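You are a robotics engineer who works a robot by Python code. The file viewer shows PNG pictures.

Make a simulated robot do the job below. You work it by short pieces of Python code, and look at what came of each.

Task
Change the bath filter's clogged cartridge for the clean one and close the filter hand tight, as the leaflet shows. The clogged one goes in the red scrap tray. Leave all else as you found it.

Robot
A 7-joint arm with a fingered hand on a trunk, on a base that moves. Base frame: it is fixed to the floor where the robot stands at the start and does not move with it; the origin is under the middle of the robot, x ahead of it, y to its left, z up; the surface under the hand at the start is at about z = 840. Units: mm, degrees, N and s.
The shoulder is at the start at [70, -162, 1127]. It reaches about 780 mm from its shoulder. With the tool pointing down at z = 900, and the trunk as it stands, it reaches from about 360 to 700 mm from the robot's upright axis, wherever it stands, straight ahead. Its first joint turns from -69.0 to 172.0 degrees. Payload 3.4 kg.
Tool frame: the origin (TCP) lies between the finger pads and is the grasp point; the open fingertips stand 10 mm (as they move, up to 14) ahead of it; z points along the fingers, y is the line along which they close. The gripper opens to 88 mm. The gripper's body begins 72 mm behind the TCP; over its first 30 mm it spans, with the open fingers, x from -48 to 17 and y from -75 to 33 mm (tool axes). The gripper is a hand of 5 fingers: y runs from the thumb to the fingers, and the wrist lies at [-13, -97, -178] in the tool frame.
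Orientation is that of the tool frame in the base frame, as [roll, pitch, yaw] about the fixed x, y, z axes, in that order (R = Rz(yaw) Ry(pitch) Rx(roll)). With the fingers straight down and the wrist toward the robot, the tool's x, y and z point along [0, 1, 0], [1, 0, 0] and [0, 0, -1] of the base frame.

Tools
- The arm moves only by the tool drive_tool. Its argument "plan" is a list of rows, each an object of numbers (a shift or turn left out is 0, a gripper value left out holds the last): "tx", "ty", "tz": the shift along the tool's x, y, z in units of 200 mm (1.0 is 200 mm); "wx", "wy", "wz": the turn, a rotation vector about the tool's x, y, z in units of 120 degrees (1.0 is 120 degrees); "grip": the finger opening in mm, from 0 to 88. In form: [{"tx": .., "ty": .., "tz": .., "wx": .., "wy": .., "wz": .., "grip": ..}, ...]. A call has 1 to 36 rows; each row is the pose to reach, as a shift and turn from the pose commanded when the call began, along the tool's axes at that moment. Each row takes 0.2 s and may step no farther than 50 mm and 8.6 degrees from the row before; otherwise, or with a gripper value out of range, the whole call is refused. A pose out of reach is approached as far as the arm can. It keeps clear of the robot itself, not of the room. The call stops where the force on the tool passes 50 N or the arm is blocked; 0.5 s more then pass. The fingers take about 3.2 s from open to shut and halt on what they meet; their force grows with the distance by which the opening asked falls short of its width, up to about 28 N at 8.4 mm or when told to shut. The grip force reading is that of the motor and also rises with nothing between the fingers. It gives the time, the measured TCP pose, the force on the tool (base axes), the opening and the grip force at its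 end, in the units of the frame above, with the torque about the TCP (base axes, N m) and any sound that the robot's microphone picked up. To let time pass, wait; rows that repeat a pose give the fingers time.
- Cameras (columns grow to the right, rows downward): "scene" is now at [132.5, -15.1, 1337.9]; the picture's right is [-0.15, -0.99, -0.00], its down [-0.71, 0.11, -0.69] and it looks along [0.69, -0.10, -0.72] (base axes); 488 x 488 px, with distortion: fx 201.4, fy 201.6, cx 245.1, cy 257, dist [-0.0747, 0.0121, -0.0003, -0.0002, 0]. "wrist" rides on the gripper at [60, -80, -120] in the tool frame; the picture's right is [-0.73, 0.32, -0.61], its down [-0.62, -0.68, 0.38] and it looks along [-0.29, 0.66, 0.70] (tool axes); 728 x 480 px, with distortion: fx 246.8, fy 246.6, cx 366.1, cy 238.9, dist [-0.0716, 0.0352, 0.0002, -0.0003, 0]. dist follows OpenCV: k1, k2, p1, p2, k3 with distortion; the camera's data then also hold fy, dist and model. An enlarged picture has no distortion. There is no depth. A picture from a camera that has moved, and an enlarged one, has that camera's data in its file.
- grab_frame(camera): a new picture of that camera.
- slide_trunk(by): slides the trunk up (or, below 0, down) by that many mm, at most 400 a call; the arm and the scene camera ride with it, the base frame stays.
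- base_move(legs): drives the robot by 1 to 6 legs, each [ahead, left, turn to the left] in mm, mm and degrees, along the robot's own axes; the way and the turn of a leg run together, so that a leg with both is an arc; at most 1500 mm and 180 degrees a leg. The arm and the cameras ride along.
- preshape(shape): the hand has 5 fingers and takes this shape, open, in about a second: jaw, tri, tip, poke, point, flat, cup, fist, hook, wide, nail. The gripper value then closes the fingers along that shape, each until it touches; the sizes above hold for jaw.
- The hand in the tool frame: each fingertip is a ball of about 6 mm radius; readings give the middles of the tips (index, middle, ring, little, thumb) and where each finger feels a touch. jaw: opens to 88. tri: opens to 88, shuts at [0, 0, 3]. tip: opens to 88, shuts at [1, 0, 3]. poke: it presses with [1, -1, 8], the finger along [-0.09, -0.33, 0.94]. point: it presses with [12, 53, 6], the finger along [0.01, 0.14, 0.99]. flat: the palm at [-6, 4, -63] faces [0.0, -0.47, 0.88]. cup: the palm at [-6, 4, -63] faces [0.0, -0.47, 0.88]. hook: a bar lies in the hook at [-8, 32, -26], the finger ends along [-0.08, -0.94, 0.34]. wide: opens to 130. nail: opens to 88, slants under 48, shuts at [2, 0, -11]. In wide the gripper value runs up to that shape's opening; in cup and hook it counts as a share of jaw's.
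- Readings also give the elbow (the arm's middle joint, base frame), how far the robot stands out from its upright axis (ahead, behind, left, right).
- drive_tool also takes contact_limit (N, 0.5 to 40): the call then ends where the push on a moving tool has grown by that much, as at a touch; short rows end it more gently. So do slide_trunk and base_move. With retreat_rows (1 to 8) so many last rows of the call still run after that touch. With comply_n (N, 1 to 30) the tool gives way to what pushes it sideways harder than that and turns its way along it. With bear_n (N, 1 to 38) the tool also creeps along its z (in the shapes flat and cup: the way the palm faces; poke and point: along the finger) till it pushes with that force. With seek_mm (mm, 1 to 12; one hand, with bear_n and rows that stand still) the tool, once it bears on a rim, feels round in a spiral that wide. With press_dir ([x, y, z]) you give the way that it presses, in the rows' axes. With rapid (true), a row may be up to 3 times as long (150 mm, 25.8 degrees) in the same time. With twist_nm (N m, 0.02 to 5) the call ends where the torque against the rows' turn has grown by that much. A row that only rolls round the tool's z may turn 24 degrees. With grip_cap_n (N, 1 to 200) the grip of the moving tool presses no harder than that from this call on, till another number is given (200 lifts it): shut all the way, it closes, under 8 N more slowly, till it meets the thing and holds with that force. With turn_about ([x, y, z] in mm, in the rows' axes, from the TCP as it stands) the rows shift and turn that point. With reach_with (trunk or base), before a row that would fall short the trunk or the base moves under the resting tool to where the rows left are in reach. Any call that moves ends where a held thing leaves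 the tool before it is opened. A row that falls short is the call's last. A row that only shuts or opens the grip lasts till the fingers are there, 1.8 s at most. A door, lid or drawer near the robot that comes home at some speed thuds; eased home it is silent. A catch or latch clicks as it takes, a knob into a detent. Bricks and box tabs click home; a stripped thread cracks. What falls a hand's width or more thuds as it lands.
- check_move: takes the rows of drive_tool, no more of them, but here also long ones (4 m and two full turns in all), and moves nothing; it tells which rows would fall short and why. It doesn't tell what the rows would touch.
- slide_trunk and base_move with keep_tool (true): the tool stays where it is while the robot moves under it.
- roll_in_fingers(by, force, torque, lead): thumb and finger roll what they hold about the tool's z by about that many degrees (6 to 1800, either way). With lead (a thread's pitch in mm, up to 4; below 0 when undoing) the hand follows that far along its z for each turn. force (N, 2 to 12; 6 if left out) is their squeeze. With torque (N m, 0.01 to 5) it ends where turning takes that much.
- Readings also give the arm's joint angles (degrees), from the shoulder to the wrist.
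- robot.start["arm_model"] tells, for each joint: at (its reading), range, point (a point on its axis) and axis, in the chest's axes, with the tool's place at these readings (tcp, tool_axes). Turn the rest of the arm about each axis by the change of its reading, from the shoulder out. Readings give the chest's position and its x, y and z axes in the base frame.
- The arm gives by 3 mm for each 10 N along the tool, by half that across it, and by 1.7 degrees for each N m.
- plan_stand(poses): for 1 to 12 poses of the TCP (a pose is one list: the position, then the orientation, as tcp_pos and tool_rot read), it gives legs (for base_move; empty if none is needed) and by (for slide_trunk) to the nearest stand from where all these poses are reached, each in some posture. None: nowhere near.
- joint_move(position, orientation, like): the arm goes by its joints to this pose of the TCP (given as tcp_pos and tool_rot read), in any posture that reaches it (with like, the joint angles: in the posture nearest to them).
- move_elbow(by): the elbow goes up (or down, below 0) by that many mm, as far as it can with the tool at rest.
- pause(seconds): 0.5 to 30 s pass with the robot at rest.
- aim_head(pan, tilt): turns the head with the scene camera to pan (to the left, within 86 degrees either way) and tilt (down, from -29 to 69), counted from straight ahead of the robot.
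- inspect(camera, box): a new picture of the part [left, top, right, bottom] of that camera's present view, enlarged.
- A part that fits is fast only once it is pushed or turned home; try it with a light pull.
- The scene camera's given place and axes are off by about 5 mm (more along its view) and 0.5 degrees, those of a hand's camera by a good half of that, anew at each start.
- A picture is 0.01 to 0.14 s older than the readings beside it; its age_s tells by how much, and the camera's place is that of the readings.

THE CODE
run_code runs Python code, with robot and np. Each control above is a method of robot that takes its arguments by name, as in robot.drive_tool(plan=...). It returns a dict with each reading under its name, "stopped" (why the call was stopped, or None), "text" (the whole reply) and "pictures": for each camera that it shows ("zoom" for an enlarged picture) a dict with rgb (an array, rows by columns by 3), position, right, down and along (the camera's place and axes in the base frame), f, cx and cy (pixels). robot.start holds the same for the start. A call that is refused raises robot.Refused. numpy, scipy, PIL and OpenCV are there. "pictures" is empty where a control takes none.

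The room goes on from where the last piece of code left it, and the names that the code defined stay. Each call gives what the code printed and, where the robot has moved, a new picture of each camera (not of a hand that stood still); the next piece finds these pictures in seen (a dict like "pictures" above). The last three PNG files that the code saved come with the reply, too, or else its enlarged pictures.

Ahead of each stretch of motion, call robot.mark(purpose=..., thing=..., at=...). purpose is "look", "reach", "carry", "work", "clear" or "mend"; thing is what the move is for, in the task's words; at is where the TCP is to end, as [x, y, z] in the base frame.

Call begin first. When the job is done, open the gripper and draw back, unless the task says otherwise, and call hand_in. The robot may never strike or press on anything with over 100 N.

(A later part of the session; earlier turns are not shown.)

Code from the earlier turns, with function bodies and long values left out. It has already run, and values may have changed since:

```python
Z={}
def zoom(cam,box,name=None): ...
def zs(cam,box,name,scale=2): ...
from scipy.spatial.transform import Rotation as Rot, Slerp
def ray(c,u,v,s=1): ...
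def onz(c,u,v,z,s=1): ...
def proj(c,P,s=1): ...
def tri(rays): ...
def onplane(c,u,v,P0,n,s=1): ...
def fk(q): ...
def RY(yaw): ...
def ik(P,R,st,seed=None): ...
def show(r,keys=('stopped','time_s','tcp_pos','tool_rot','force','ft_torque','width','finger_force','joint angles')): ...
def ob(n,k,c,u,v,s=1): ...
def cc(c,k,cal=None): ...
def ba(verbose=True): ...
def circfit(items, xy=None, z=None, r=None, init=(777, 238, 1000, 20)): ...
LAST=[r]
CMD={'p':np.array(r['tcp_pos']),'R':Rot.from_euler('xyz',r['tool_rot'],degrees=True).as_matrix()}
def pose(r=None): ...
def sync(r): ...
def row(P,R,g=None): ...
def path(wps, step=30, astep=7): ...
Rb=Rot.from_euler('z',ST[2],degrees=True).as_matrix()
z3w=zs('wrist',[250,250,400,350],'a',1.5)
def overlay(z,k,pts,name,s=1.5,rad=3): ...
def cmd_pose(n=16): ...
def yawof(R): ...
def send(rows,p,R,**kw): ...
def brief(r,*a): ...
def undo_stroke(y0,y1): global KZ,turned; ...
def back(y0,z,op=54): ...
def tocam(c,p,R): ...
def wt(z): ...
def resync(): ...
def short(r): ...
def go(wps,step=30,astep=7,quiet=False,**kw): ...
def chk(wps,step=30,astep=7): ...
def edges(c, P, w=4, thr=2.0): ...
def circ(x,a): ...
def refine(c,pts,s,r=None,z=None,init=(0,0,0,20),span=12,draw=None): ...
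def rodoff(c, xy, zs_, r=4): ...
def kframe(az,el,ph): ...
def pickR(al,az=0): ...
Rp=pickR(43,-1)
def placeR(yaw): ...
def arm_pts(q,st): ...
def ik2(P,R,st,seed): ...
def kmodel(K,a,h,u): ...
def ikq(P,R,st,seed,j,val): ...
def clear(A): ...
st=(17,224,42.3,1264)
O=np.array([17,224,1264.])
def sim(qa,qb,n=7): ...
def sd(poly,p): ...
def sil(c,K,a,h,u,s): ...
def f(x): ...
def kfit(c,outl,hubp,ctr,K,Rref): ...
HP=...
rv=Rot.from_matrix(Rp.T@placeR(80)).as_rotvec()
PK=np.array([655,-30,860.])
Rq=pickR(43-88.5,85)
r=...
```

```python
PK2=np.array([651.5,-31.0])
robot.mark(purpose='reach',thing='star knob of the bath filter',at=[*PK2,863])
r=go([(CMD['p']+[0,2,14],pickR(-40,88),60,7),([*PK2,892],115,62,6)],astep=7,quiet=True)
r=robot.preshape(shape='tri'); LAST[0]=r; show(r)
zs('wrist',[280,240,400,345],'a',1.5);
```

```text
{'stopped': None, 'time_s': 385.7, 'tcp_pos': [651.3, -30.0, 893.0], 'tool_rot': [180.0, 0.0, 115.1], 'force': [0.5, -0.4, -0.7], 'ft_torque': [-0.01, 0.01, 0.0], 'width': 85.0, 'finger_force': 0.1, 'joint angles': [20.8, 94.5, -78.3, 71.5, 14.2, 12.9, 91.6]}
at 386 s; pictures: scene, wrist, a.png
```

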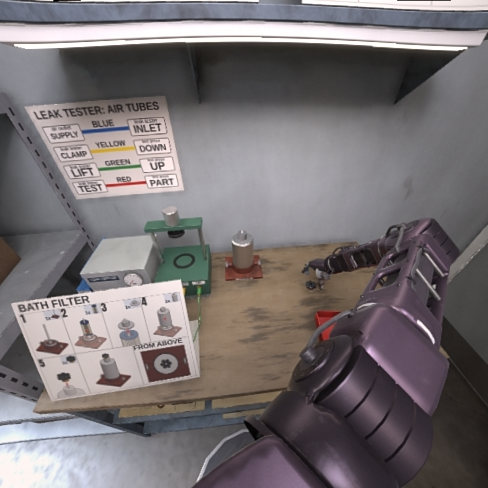

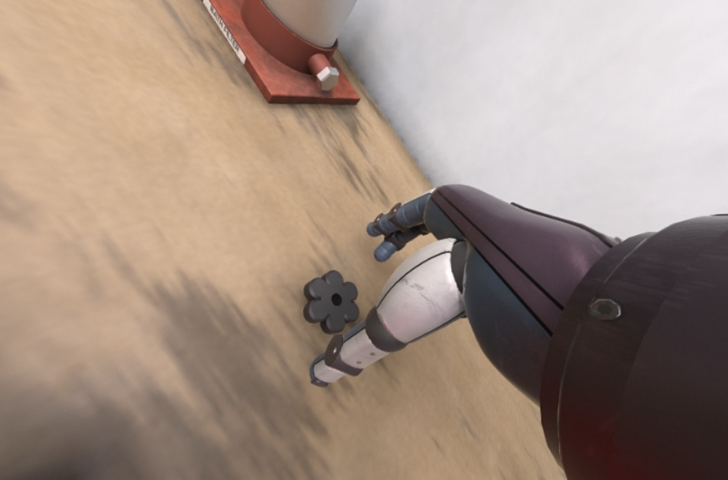

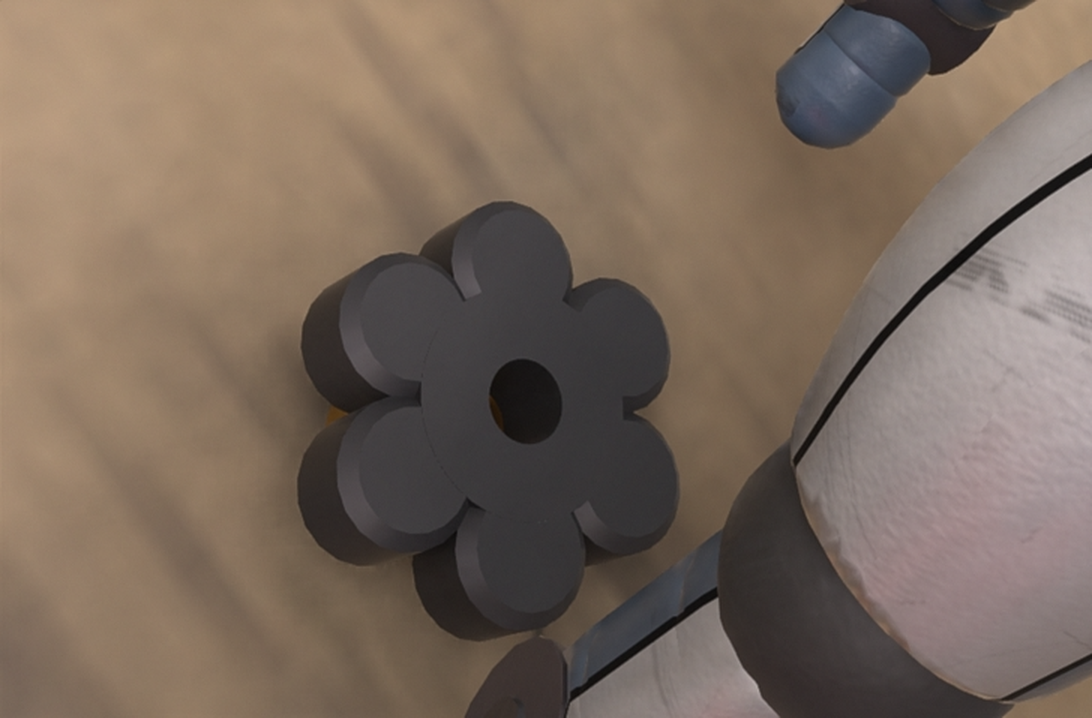

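```python
c=wt(Z['a'])
print('ref',refine(cc(z3w,'w'),[(531,350),(545,319),(575,315),(603,355),(585,391),(550,388)],1.5,z=1060.4,init=(777,236,1060,4.3),span=25))
for zz in (25,26.5,28): print(refine(c,[(490,395),(503,365),(535,361),(562,405),(545,439),(508,435)],1.5,z=zz,init=(0,0,zz,4.3),span=25))
K=onz(c,526,401,26.5,1.5)
an=[(np.degrees(np.arctan2(*(onz(c,u,v,26.5,1.5)-K)[:2]))+30)%60-30 for u,v in [(421,400),(465,299),(566,302),(623,416),(574,512),(468,499)]]; print(K,np.round(an,1))
d=CMD['R']@np.r_[K[:2]-[0,-1.0],0]; PK3=CMD['p'][:2]+d[:2]; yk=115+np.mean(an); print(PK3,yk)
r=go([([*PK3,878],yk,58,4),([*PK3,862.5],yk,54,5)]); print(r['fingertips'])
zs('wrist',[290,225,420,365],'a',1.5);
```

```text
ref (array([ 777.75,  236.1 , 1060.4 ,    4.36]), 0.01, 51)
(array([-0.66, -4.55, 25.  ,  4.27]), 0.01, 54)
(array([-1.28, -3.76, 26.5 ,  4.32]), 0.01, 54)
(array([-1.89, -2.98, 28.  ,  4.36]), 0.01, 54)
[-1.3  -3.74 26.5 ] [ 2.8  4.6  3.6 -4.3 -4.2 -5.1]
[649.56 -33.34] 114.58985497724534
{'stopped': None, 'time_s': 387.8, 'tcp_pos': [649.2, -31.8, 864.0], 'tool_rot': [-179.9, -0.2, 114.6], 'force': [0.2, -0.2, 0.3], 'ft_torque': [0.01, 0.04, 0.01], 'width': 53.2, 'finger_force': 0.2, 'joint angles': [21.7, 89.9, -81.7, 66.7, 24.3, 13.8, 81.7]}
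  + {"joints allow a turn about the tool's z of": [10.0, -40.0]}
[[7.4, 33.2, 3.4], [-7.5, 32.5, 3.7], [-21.5, -5.9, -46.3], [-30.2, -6.8, -51.8], [0.8, -33.7, 1.9]]
at 388 s; pictures: scene, wrist, a.png
```

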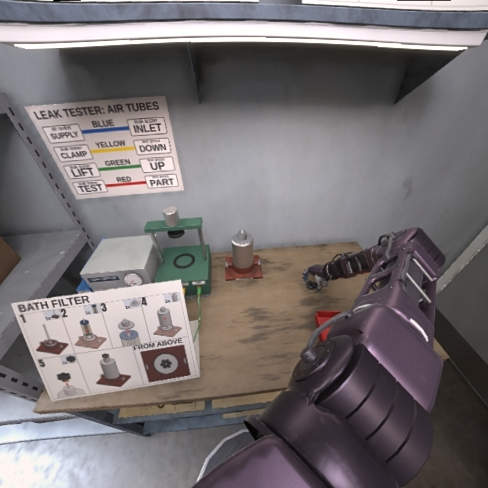

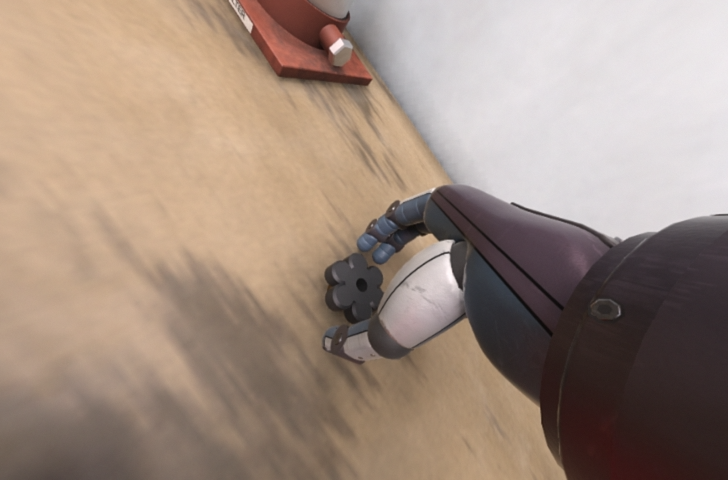

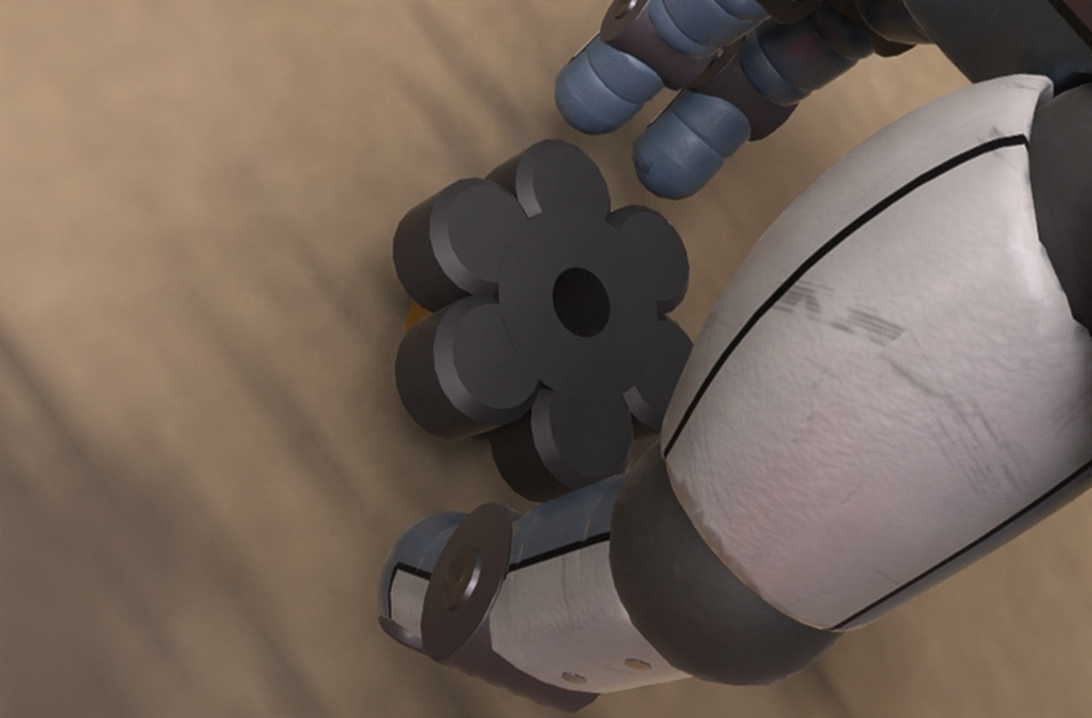

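```python
def hole(z,ctr,cam=None,r=4.35,zz=None,s=1.5,zi=-3):
    c=cam or wt(z); K=onz(c,*ctr,zi,s); pts=proj(c,circ([*K,4.35],np.radians(np.arange(0,360,45))),s)
    return refine(c,pts,s,r=r if zz is None else None,z=zz,init=(*K,4.35),span=20)
print(hole(Z['a'],(581,302)),hole(Z['a'],(581,302),zz=-2.5))
r=go([(CMD['p'],None,0)],grip_cap_n=6); print(r['fingertips'])
zs('wrist',[290,225,420,365],'b',1.5)
r=go([(CMD['p']+[0,0,10],None,0,4)]); print(r['fingertips'])
zs('wrist',[290,225,420,365],'a',1.5);
```

```text
(array([-0.71, -0.24, -1.32,  4.35]), 0.02, 72) (array([-0.12, -1.04, -2.5 ,  4.31]), 0.02, 72)
{'stopped': None, 'time_s': 389.5, 'tcp_pos': [649.3, -31.5, 863.9], 'tool_rot': [179.8, -0.2, 114.6], 'force': [-0.5, -0.7, 0.6], 'ft_torque': [0.02, 0.03, 0.03], 'width': 33.6, 'finger_force': 5.9, 'joint angles': [21.7, 89.9, -81.7, 66.8, 24.3, 13.7, 81.7]}
  + {'mean force': [0.06, 0.24, 0.01], 'touch': [[7.4, 18.8, 3.9], [-7.2, 17.8, 3.5], None, None, [0.3, -20.7, 1.4]], "joints allow a turn about the tool's z of": [10.0, -40.0]}
[[6.7, 22.2, 3.5], [-7.1, 23.0, 2.9], [-21.2, -5.9, -49.9], [-30.4, -6.9, -54.7], [0.4, -24.8, 2.4]]
{'stopped': None, 'time_s': 391.2, 'tcp_pos': [647.9, -31.9, 871.7], 'tool_rot': [179.9, -0.2, 114.6], 'force': [0.2, 0.3, 0.6], 'ft_torque': [0.02, 0.04, 0.0], 'width': 32.1, 'finger_force': 6.2, 'joint angles': [21.8, 91.5, -81.4, 68.6, 23.4, 13.3, 82.7]}
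  + {'touch': [[7.5, 18.1, 3.0], [-6.4, 17.3, 3.3], None, None, [-0.8, -20.6, 3.0]], "joints allow a turn about the tool's z of": [140.0, -40.0]}
[[6.2, 22.2, 2.9], [-6.5, 21.5, 4.2], [-21.9, -4.0, -55.3], [-30.8, -3.5, -58.9], [-0.3, -24.8, 2.6]]
at 391 s; pictures: scene, wrist, b.png, a.png
```

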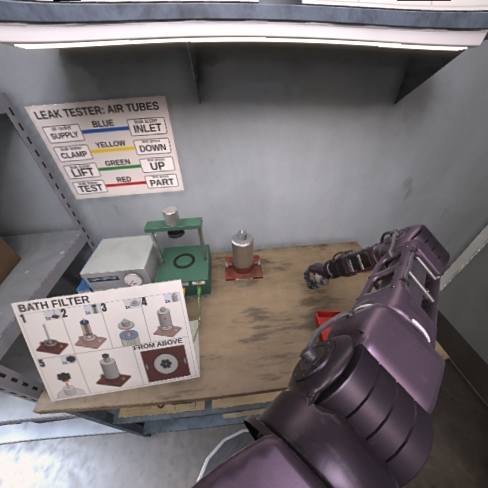

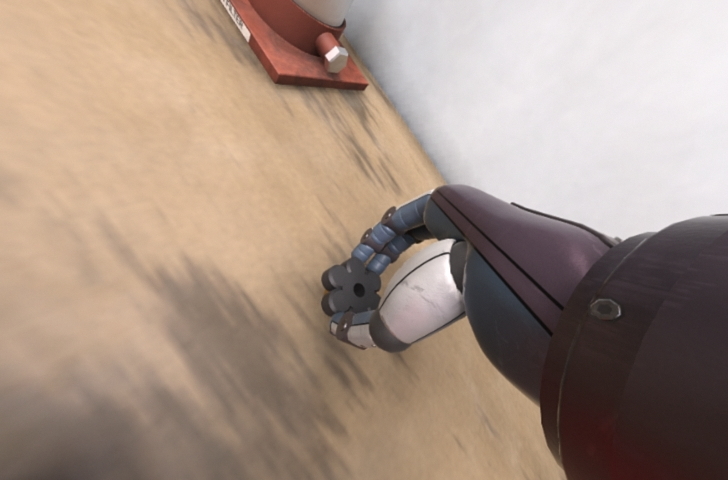

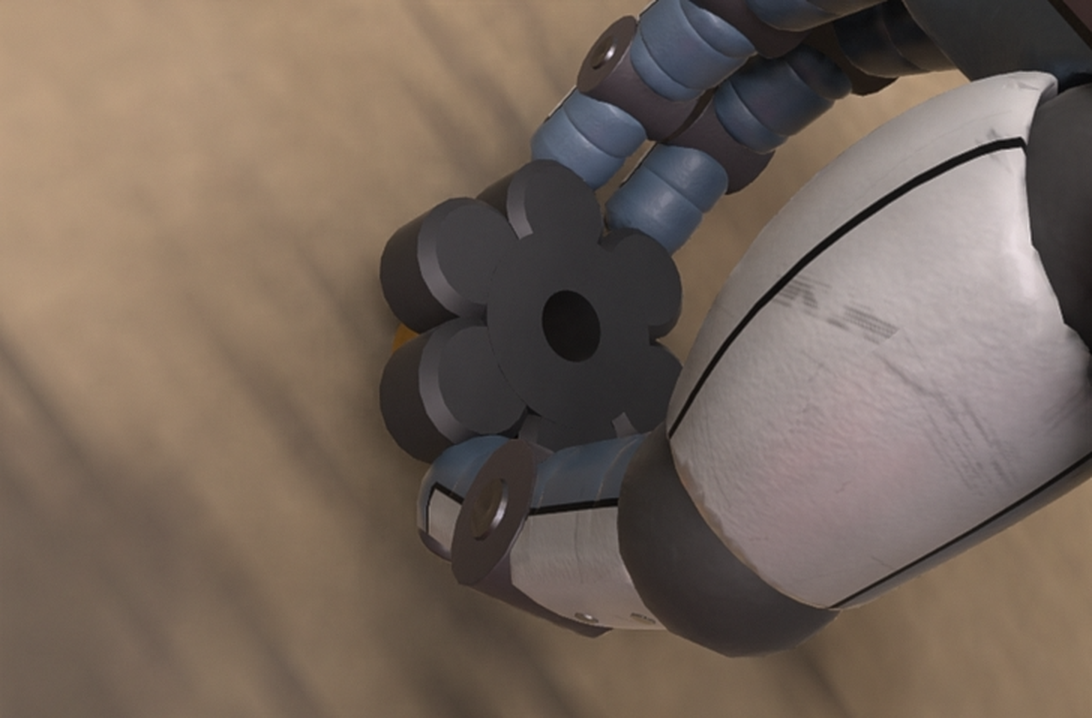

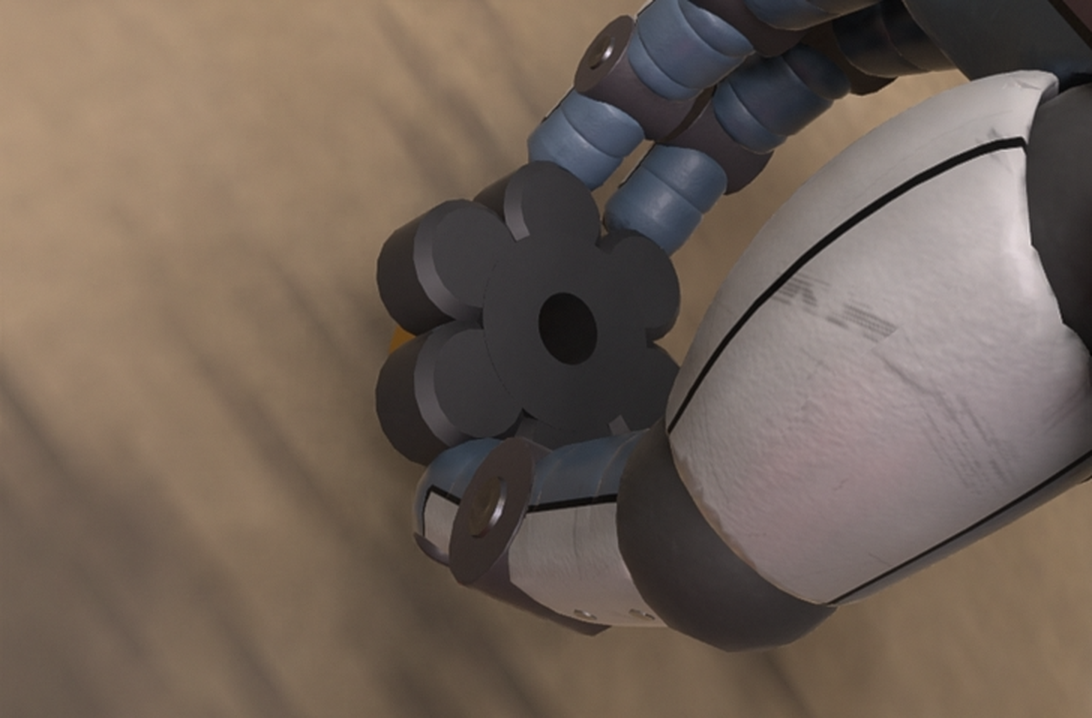

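```python
zKH=Z['a']; hk=hole(zKH,(568,328),zz=-1.8); print(hk); KO_=np.r_[hk[0][:2],0]
AXIS=np.array([776.9,236.4])
def tcp_for(yaw,z,ax=None): return np.r_[AXIS if ax is None else ax,z]-RY(yaw)@KO_
W=[([655,0,915],115,0,14),([680,90,990],120,0,22),([715,165,1070],130,0,22),([755,215,1092],138,0,16),(tcp_for(140,1088),140,0,10),(tcp_for(140,1078),140,0,5)]
chk(W); chk(W+[(tcp_for(140,1063),140),(tcp_for(85,1063),85),(tcp_for(30,1063),30)],astep=19)
r=go(W)
zs('wrist',[270,215,450,375],'a',1.5); zs('scene',[210,200,276,266],'b',2);
```

```text
(array([-0.19, -4.69, -1.8 ,  4.35]), 0.01, 72)
27 every row is in reach
34 would fall short: row 31, 32, 33, 34 (row 31: joint 2, 7 at its end (1 is at the shoulder); short by 1.0 mm and 14.0 degrees; another posture of the arm reaches the last pose; with reach_with the robot looks for a place from which the rows are in reach)
{'stopped': None, 'time_s': 397.8, 'tcp_pos': [780.4, 241.3, 1078.8], 'tool_rot': [179.8, 0.1, 139.9], 'force': [0.1, 0.4, -0.5], 'ft_torque': [0.01, 0.03, -0.02], 'width': 32.7, 'finger_force': 6.1, 'joint angles': [-63.7, 129.6, 13.8, 45.5, -4.2, 41.3, 125.7]}
  + {'touch': [[6.3, 17.9, 3.6], [-7.0, 17.4, 4.1], None, None, [1.4, -21.4, 1.9]], "joints allow a turn about the tool's z of": [30.0, 0.0]}
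at 398 s; pictures: scene, wrist, a.png, b.png
```

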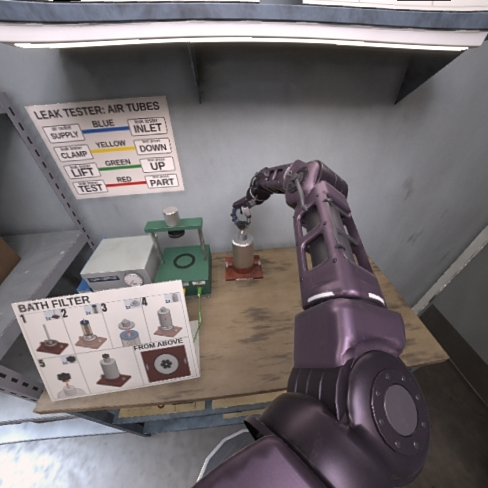

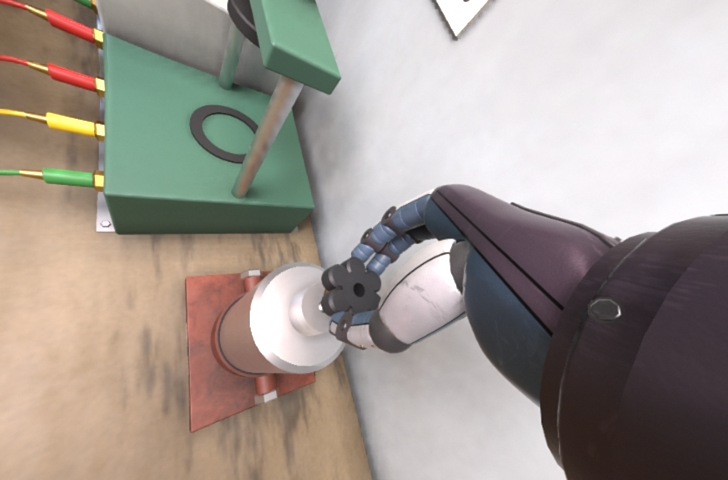

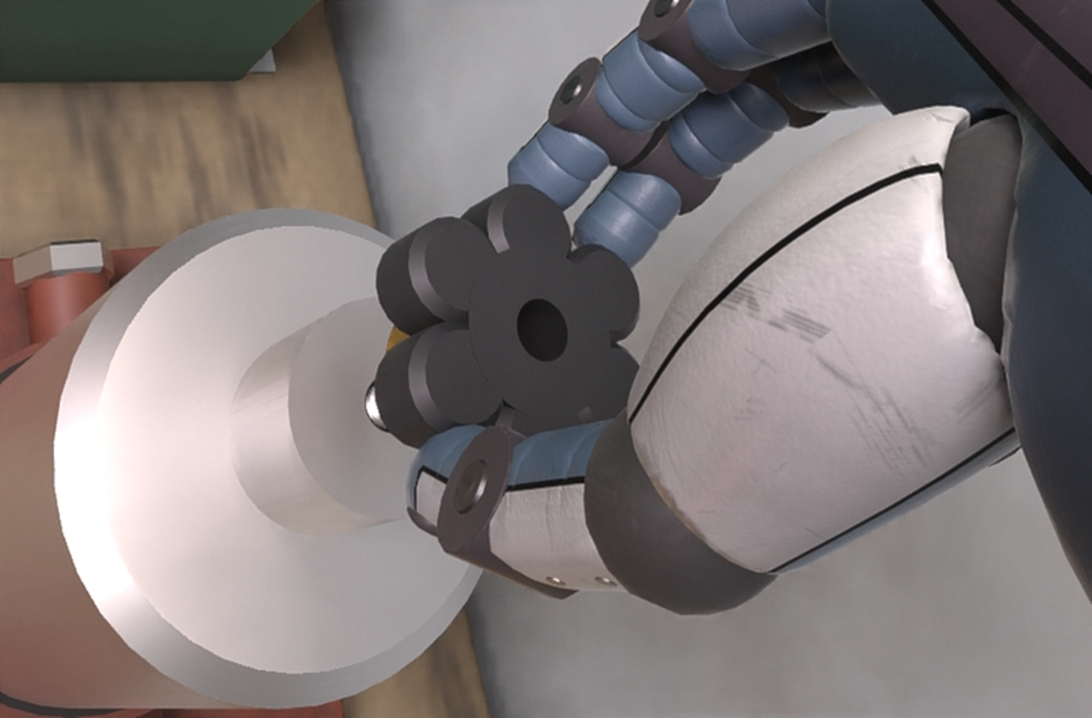

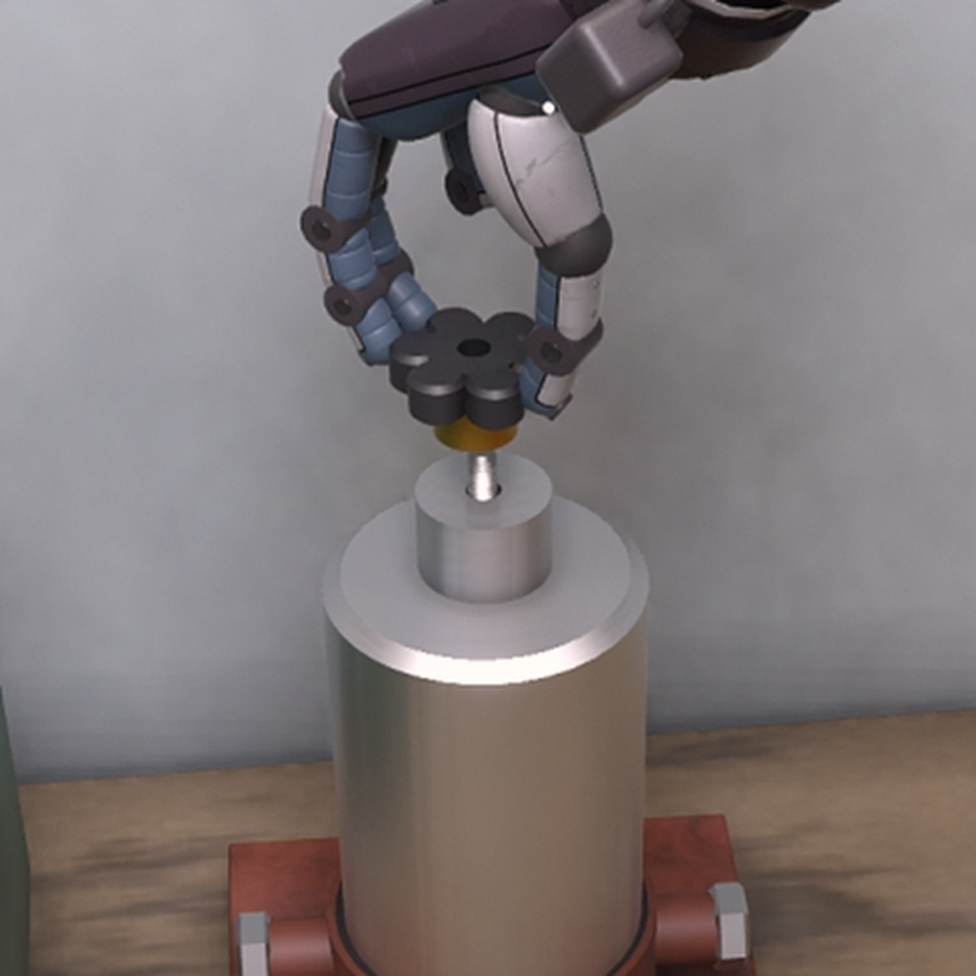

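```python
cw,cs=cc(Z['a'],'w'),cc(Z['b'],'s')
bw=refine(cw,[(99,445),(135,318),(210,246),(300,225),(365,238),(128,560),(210,648),(310,673),(395,652),(455,600)],1.5,z=1010.6,init=(777,237,1010,39),span=8)
bs=refine(cs,[(340,572),(380,632),(486,660),(590,630),(631,570),(375,522),(595,520)],2,z=1010.6,init=(777,237,1010,39),span=8)
ns=refine(cs,[(415,490),(435,518),(484,530),(532,517),(553,488),(440,461),(530,461)],2,z=1036.5,init=(777,237,1036,18),span=12)
print(bw,bs,ns)
cw2=dict(cw); cw2['position']=cw['position']-np.r_[bw[0][:2],0]; cs2=dict(cs); cs2['position']=cs['position']-np.r_[(bs[0][:2]+ns[0][:2])/2,0]
print('knob rel',tri([ray(cw2,542,330,1.5),ray(cs2,474,347,2)]))
for zz in (1079,1080,1081): print(zz,hole(None,(542,330),cam=cw2,zz=zz,zi=zz)[0],hole(None,(474,347),cam=cs2,zz=zz,s=2,zi=zz)[0])
print('hub bottom',refine(cs2,[(436,432),(450,446),(476,452),(503,446),(517,432)],2,z=1056,init=(0,0,1056,10.6),span=10))
print('rod',onz(cs2,483,490,1036.5,2))
```

```text
(array([ 776.87,  233.79, 1010.6 ,   39.  ]), 0.05, 78) (array([ 775.87,  235.8 , 1010.6 ,   38.98]), 0.12, 58) (array([ 776.08,  235.85, 1036.5 ,   18.04]), 0.05, 60)
knob rel (array([  -1.19,    1.47, 1081.02]), [np.float64(0.12551756209693024), np.float64(0.12551756209700524)])
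1079 [   0.44    1.74 1079.      4.38] [   1.92    1.57 1079.      4.26]
1080 [  -0.37    1.57 1080.      4.35] [   0.34    1.61 1080.      4.25]
1081 [  -1.17    1.39 1081.      4.31] [  -1.22    1.65 1081.      4.24]
hub bottom (array([  -0.12,    1.7 , 1056.  ,   10.78]), 0.03, 38)
rod [  -0.27    0.03 1036.5 ]
at 398 s; pictures: none, as the robot has not moved
```

```python
G=CMD['p'][:2]+[0.3,-1.5]
robot.mark(purpose='carry',thing='star knob of the bath filter',at=[*G,1063])
r=go([([*G,1075],None,0,1.7),([*G,1059],None,0,1.3)],contact_limit=2.0); print(CMD['p'])
zs('wrist',[270,215,450,375],'a',1.5); zs('scene',[210,200,276,266],'b',2);
```

```text
{'stopped': "stopped in row 13: the force on the tool changed by as much as was asked; the commanded pose now lies on the row's line, as far along as the tool got", 'time_s': 400.9, 'tcp_pos': [780.5, 237.6, 1064.7], 'tool_rot': [180.0, 0.1, 140.0], 'force': [-0.2, -0.2, -1.7], 'ft_torque': [-0.01, -0.02, 0.0], 'width': 32.4, 'finger_force': 6.4, 'joint angles': [-65.8, 130.5, 11.3, 44.6, 2.0, 40.6, 121.8]}
  + {'touch': [[7.3, 17.8, 2.9], [-6.7, 18.4, 3.4], None, None, [1.3, -21.0, 0.8]], "joints allow a turn about the tool's z of": [40.0, 0.0], 'stopped in row 13': "the force on the tool changed by as much as was asked; the commanded pose now lies on the row's line, as far along as the tool got"}
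[ 779.46  238.73 1063.97]
at 401 s; pictures: scene, wrist, a.png, b.png
```

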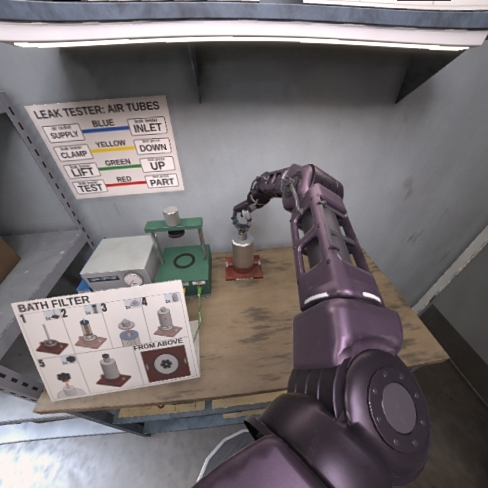

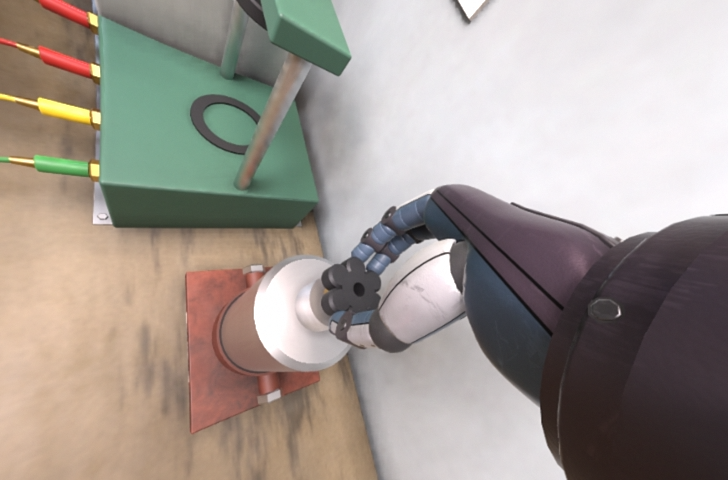

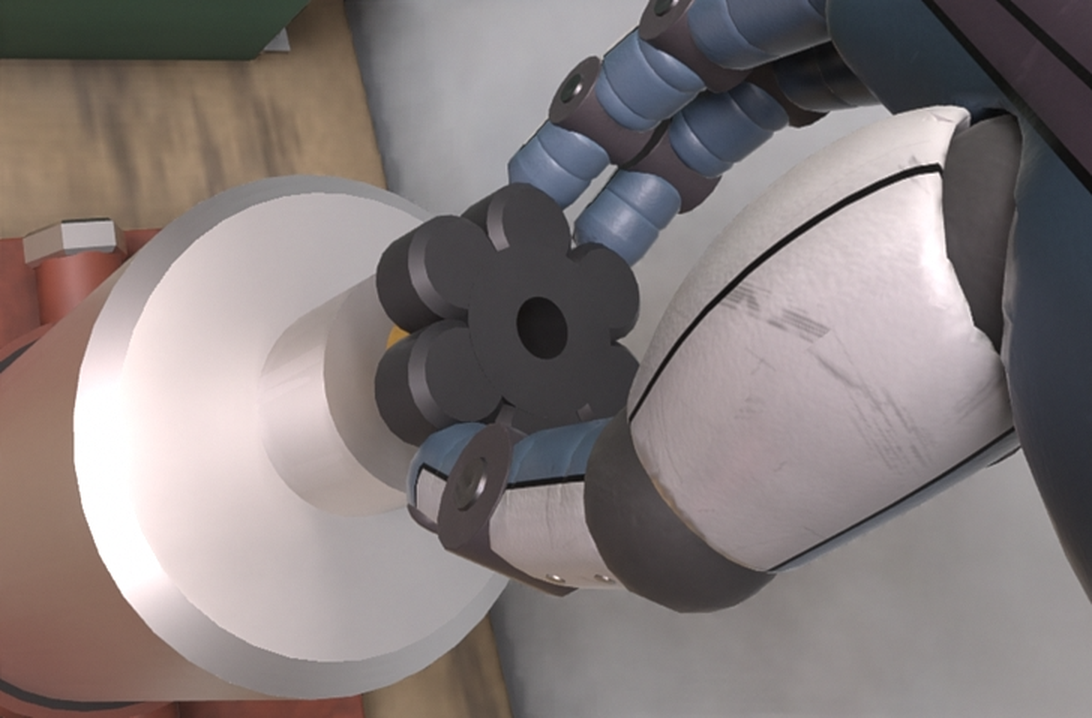

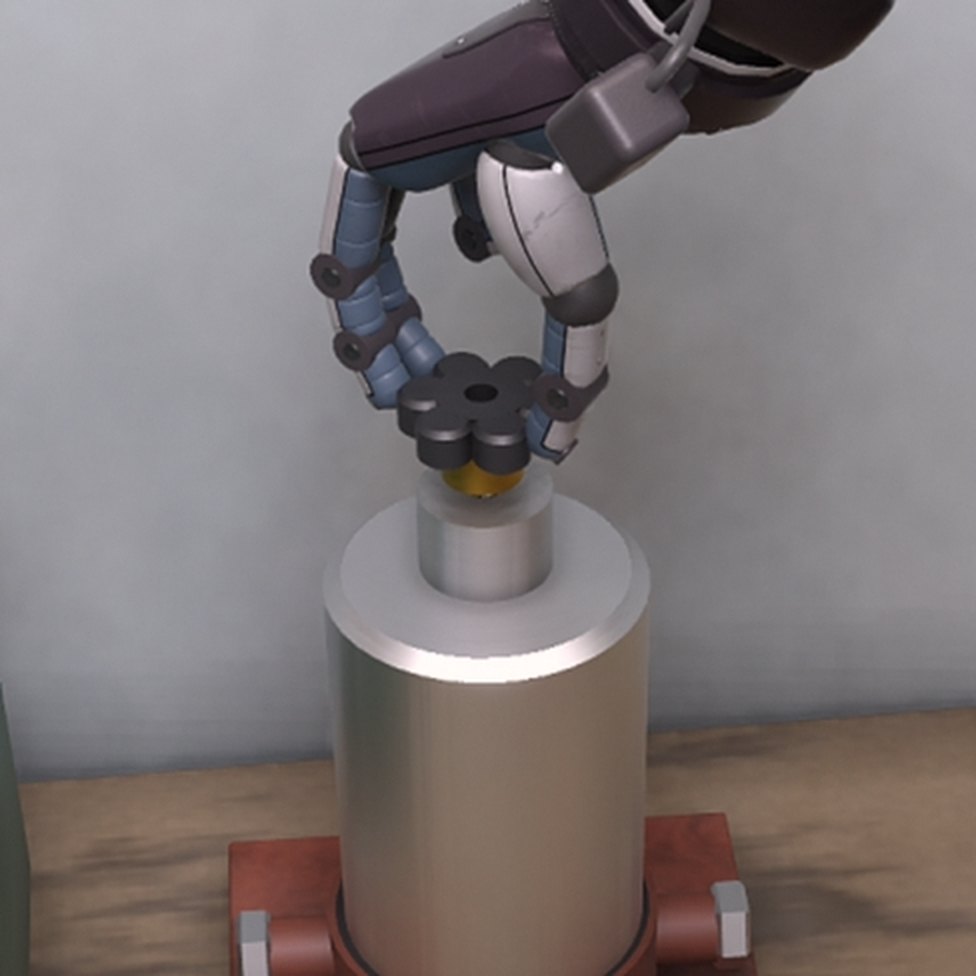

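```python
ax=(CMD['p']+CMD['R']@KO_)[:2]; print(ax)
for ye in (95,100,104,108,112):
    W=[(tcp_for(140,1062.5,ax),140,0)]+[(tcp_for(y,1062.3,ax),y,0) for y in np.linspace(140,ye,7)[1:]]
    if robot.check_move(plan=path(W,30,8.4)[0])['text'].startswith('every'): break
print(ye)
robot.mark(purpose='work',thing='star knob of the bath filter',at=W[-1][0].tolist())
r=go(W,astep=8.4); print(r['fingertips'])
zs('wrist',[270,215,450,375],'a',1.5); zs('scene',[210,200,276,266],'b',2);
```

```text
[776.59 235.  ]
100
{'stopped': None, 'time_s': 402.7, 'tcp_pos': [780.8, 235.9, 1063.4], 'tool_rot': [-179.8, 0.1, 100.1], 'force': [1.0, 2.8, 0.7], 'ft_torque': [0.01, -0.05, 0.04], 'width': 32.8, 'finger_force': 6.6, 'joint angles': [-57.7, 147.0, -16.6, 64.0, 2.9, 15.9, 172.5]}
  + {'touch': [[7.2, 18.0, 3.2], [-7.1, 17.0, 3.3], None, None, [1.3, -21.5, 1.8]], "joints allow a turn about the tool's z of": [0.0, -30.0]}
[[7.8, 21.7, 3.3], [-8.5, 21.9, 2.6], [-21.9, -4.0, -55.3], [-31.2, -4.0, -60.0], [1.1, -24.2, 2.0]]
at 403 s; pictures: scene, wrist, a.png, b.png
```

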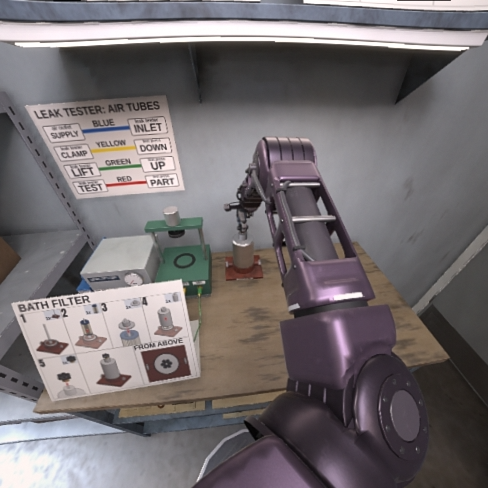

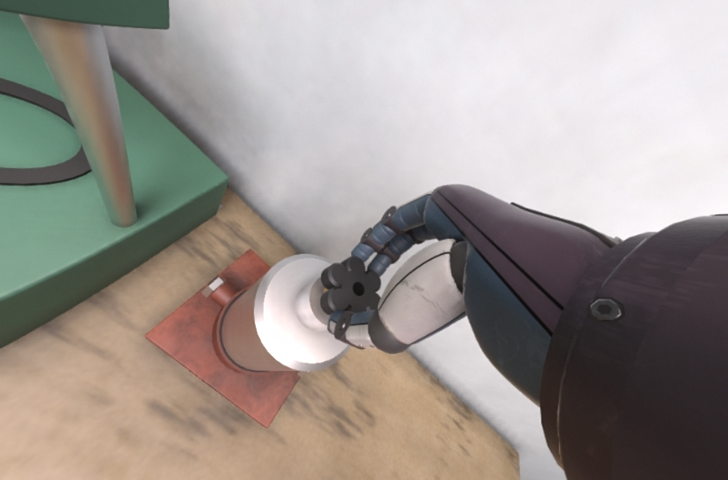

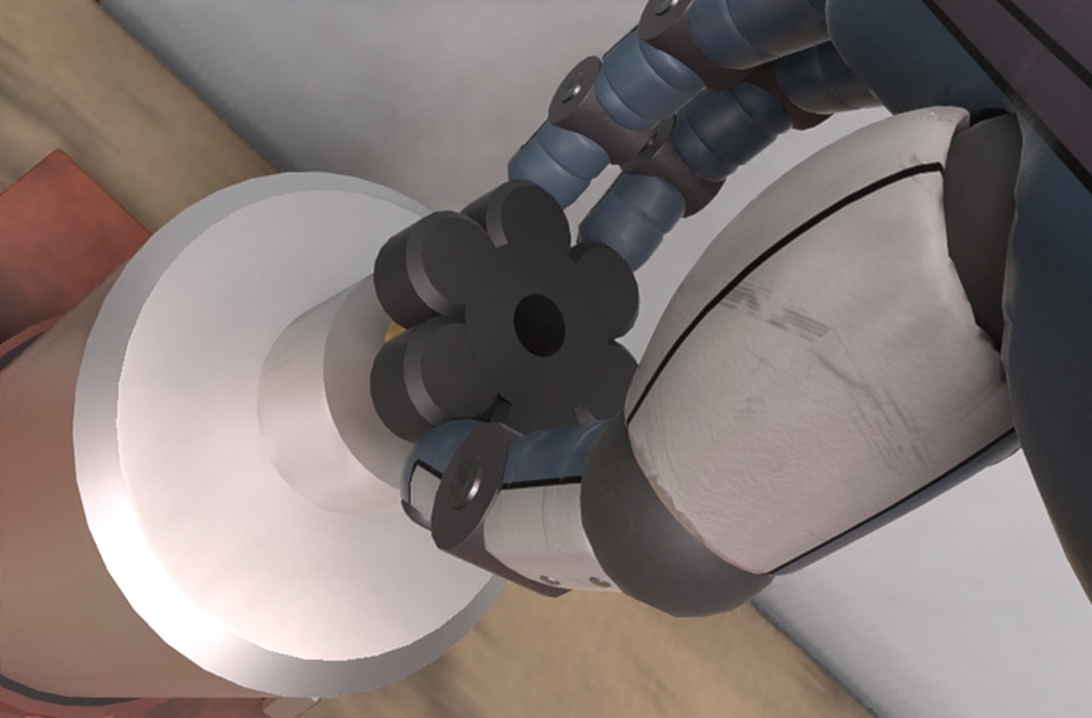

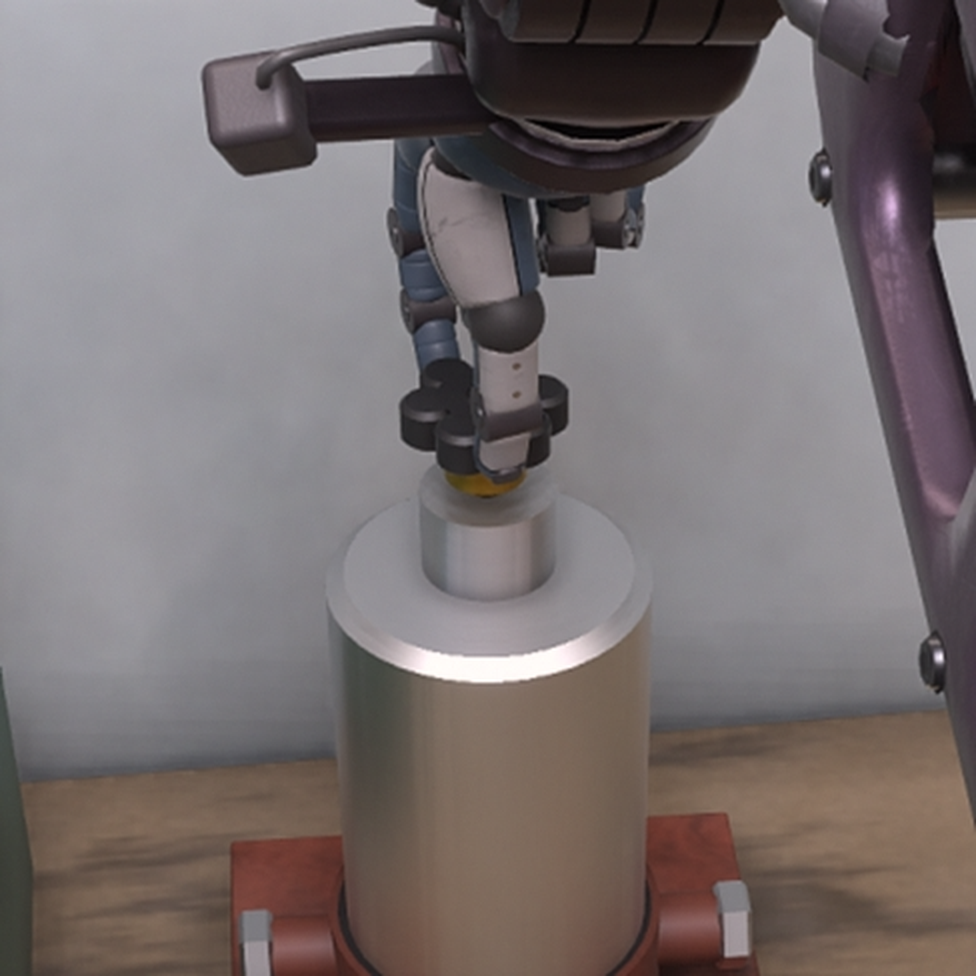

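```python
robot.mark(purpose='clear',thing='star knob of the bath filter',at=[778,236,1115])
r=go([(CMD['p'],None,58)],quiet=True)
r=go([([778,236,1080],102,58,9),([776,234,1120],110,58,14)])
zs('wrist',[270,215,450,375],'a',1.5); zs('scene',[210,218,276,284],'b',2)
qn=np.array(r['joint angles'])
def sim2(qa,qb,n=11):
    for t in np.linspace(0,1,n):
        q=qa+(qb-qa)*t; a,b,_=fk(q); p=Rb@a+O; Hh=HP@(Rb@b).T+p; print('  ',p.round(),'min',Hh.min(0).round(),'max',Hh.max(0).round(),'elbow',arm_pts(q,st)[3].round())
for yg,seed,v in [(100,[60,70,-55,66,62,-62,35],40),(100,[10,85,-5,66,75,-55,30],10)]:
    qg,e=ikq([777,236,1110],RY(yg),st,seed,0,v); print(qg.round(),e); sim2(qn,qg)
```

```text
{'stopped': None, 'time_s': 405.9, 'tcp_pos': [776.3, 234.5, 1119.8], 'tool_rot': [-179.8, 0.0, 110.0], 'force': [-0.2, -0.5, 0.2], 'ft_torque': [-0.02, 0.03, 0.0], 'width': 58.7, 'finger_force': 0.1, 'joint angles': [-48.1, 143.5, -14.6, 64.6, -1.0, 23.0, 162.0]}
  + {"joints allow a turn about the tool's z of": [0.0, -40.0]}
[ 43.  49.   0.  79.  29. -84.  18.] 31.843213621323134
   [ 774.  233. 1120.] min [ 644.  146. 1113.] max [ 823.  284. 1299.] elbow [ 451.  148. 1407.]
   [ 810.  192. 1169.] min [ 642.   88. 1153.] max [ 851.  232. 1315.] elbow [ 442.   89. 1411.]
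   [ 835.  141. 1206.] min [ 637.   38. 1183.] max [ 867.  185. 1316.] elbow [ 430.   36. 1399.]
   [ 848.   88. 1226.] min [ 631.    1. 1199.] max [ 878.  145. 1306.] elbow [ 418.   -7. 1373.]
   [ 852.   40. 1225.] min [ 626.  -20. 1196.] max [ 880.  115. 1300.] elbow [ 409.  -38. 1337.]
   [ 848.    8. 1204.] min [ 622.  -40. 1175.] max [ 876.  105. 1279.] elbow [ 405.  -55. 1293.]
   [ 839.    1. 1170.] min [ 620.  -48. 1142.] max [ 869.  113. 1246.] elbow [ 406.  -55. 1248.]
   [ 827.   23. 1131.] min [ 618.  -27. 1107.] max [ 859.  138. 1233.] elbow [ 413.  -39. 1205.]
   [ 812.   74. 1101.] min [ 616.   22. 1081.] max [ 845.  179. 1230.] elbow [ 424.   -8. 1170.]
   [ 791.  145. 1089.] min [ 613.   96. 1074.] max [ 824.  229. 1242.] elbow [ 437.   35. 1145.]
   [ 761.  228. 1100.] min [ 608.  146. 1089.] max [ 802.  287. 1268.] elbow [ 450.   87. 1135.]
[ 14.  72.   0.  94.  49. -60.  40.] 85.27392405060607
   [ 774.  233. 1120.] min [ 644.  146. 1113.] max [ 823.  284. 1299.] elbow [ 451.  148. 1407.]
   [ 792.  211. 1143.] min [ 639.  107. 1130.] max [ 837.  250. 1303.] elbow [ 446.  104. 1409.]
   [ 807.  186. 1162.] min [ 632.   74. 1144.] max [ 846.  222. 1300.] elbow [ 438.   64. 1404.]
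   [ 817.  159. 1175.] min [ 624.   49. 1152.] max [ 849.  198. 1292.] elbow [ 430.   27. 1390.]
   [ 820.  134. 1178.] min [ 615.   32. 1153.] max [ 853.  180. 1281.] elbow [ 421.   -4. 1370.]
   [ 819.  115. 1171.] min [ 607.   25. 1145.] max [ 850.  170. 1269.] elbow [ 414.  -29. 1344.]
   [ 811.  105. 1157.] min [ 598.   26. 1131.] max [ 842.  168. 1257.] elbow [ 409.  -46. 1314.]
   [ 798.  108. 1137.] min [ 588.   34. 1113.] max [ 830.  175. 1248.] elbow [ 405.  -55. 1280.]
   [ 781.  126. 1118.] min [ 579.   49. 1096.] max [ 813.  190. 1243.] elbow [ 405.  -56. 1246.]
   [ 758.  156. 1102.] min [ 571.   68. 1084.] max [ 792.  213. 1242.] elbow [ 407.  -47. 1212.]
   [ 731.  197. 1096.] min [ 563.   91. 1079.] max [ 770.  239. 1248.] elbow [ 411.  -31. 1181.]
at 406 s; pictures: scene, wrist, a.png, b.png
```

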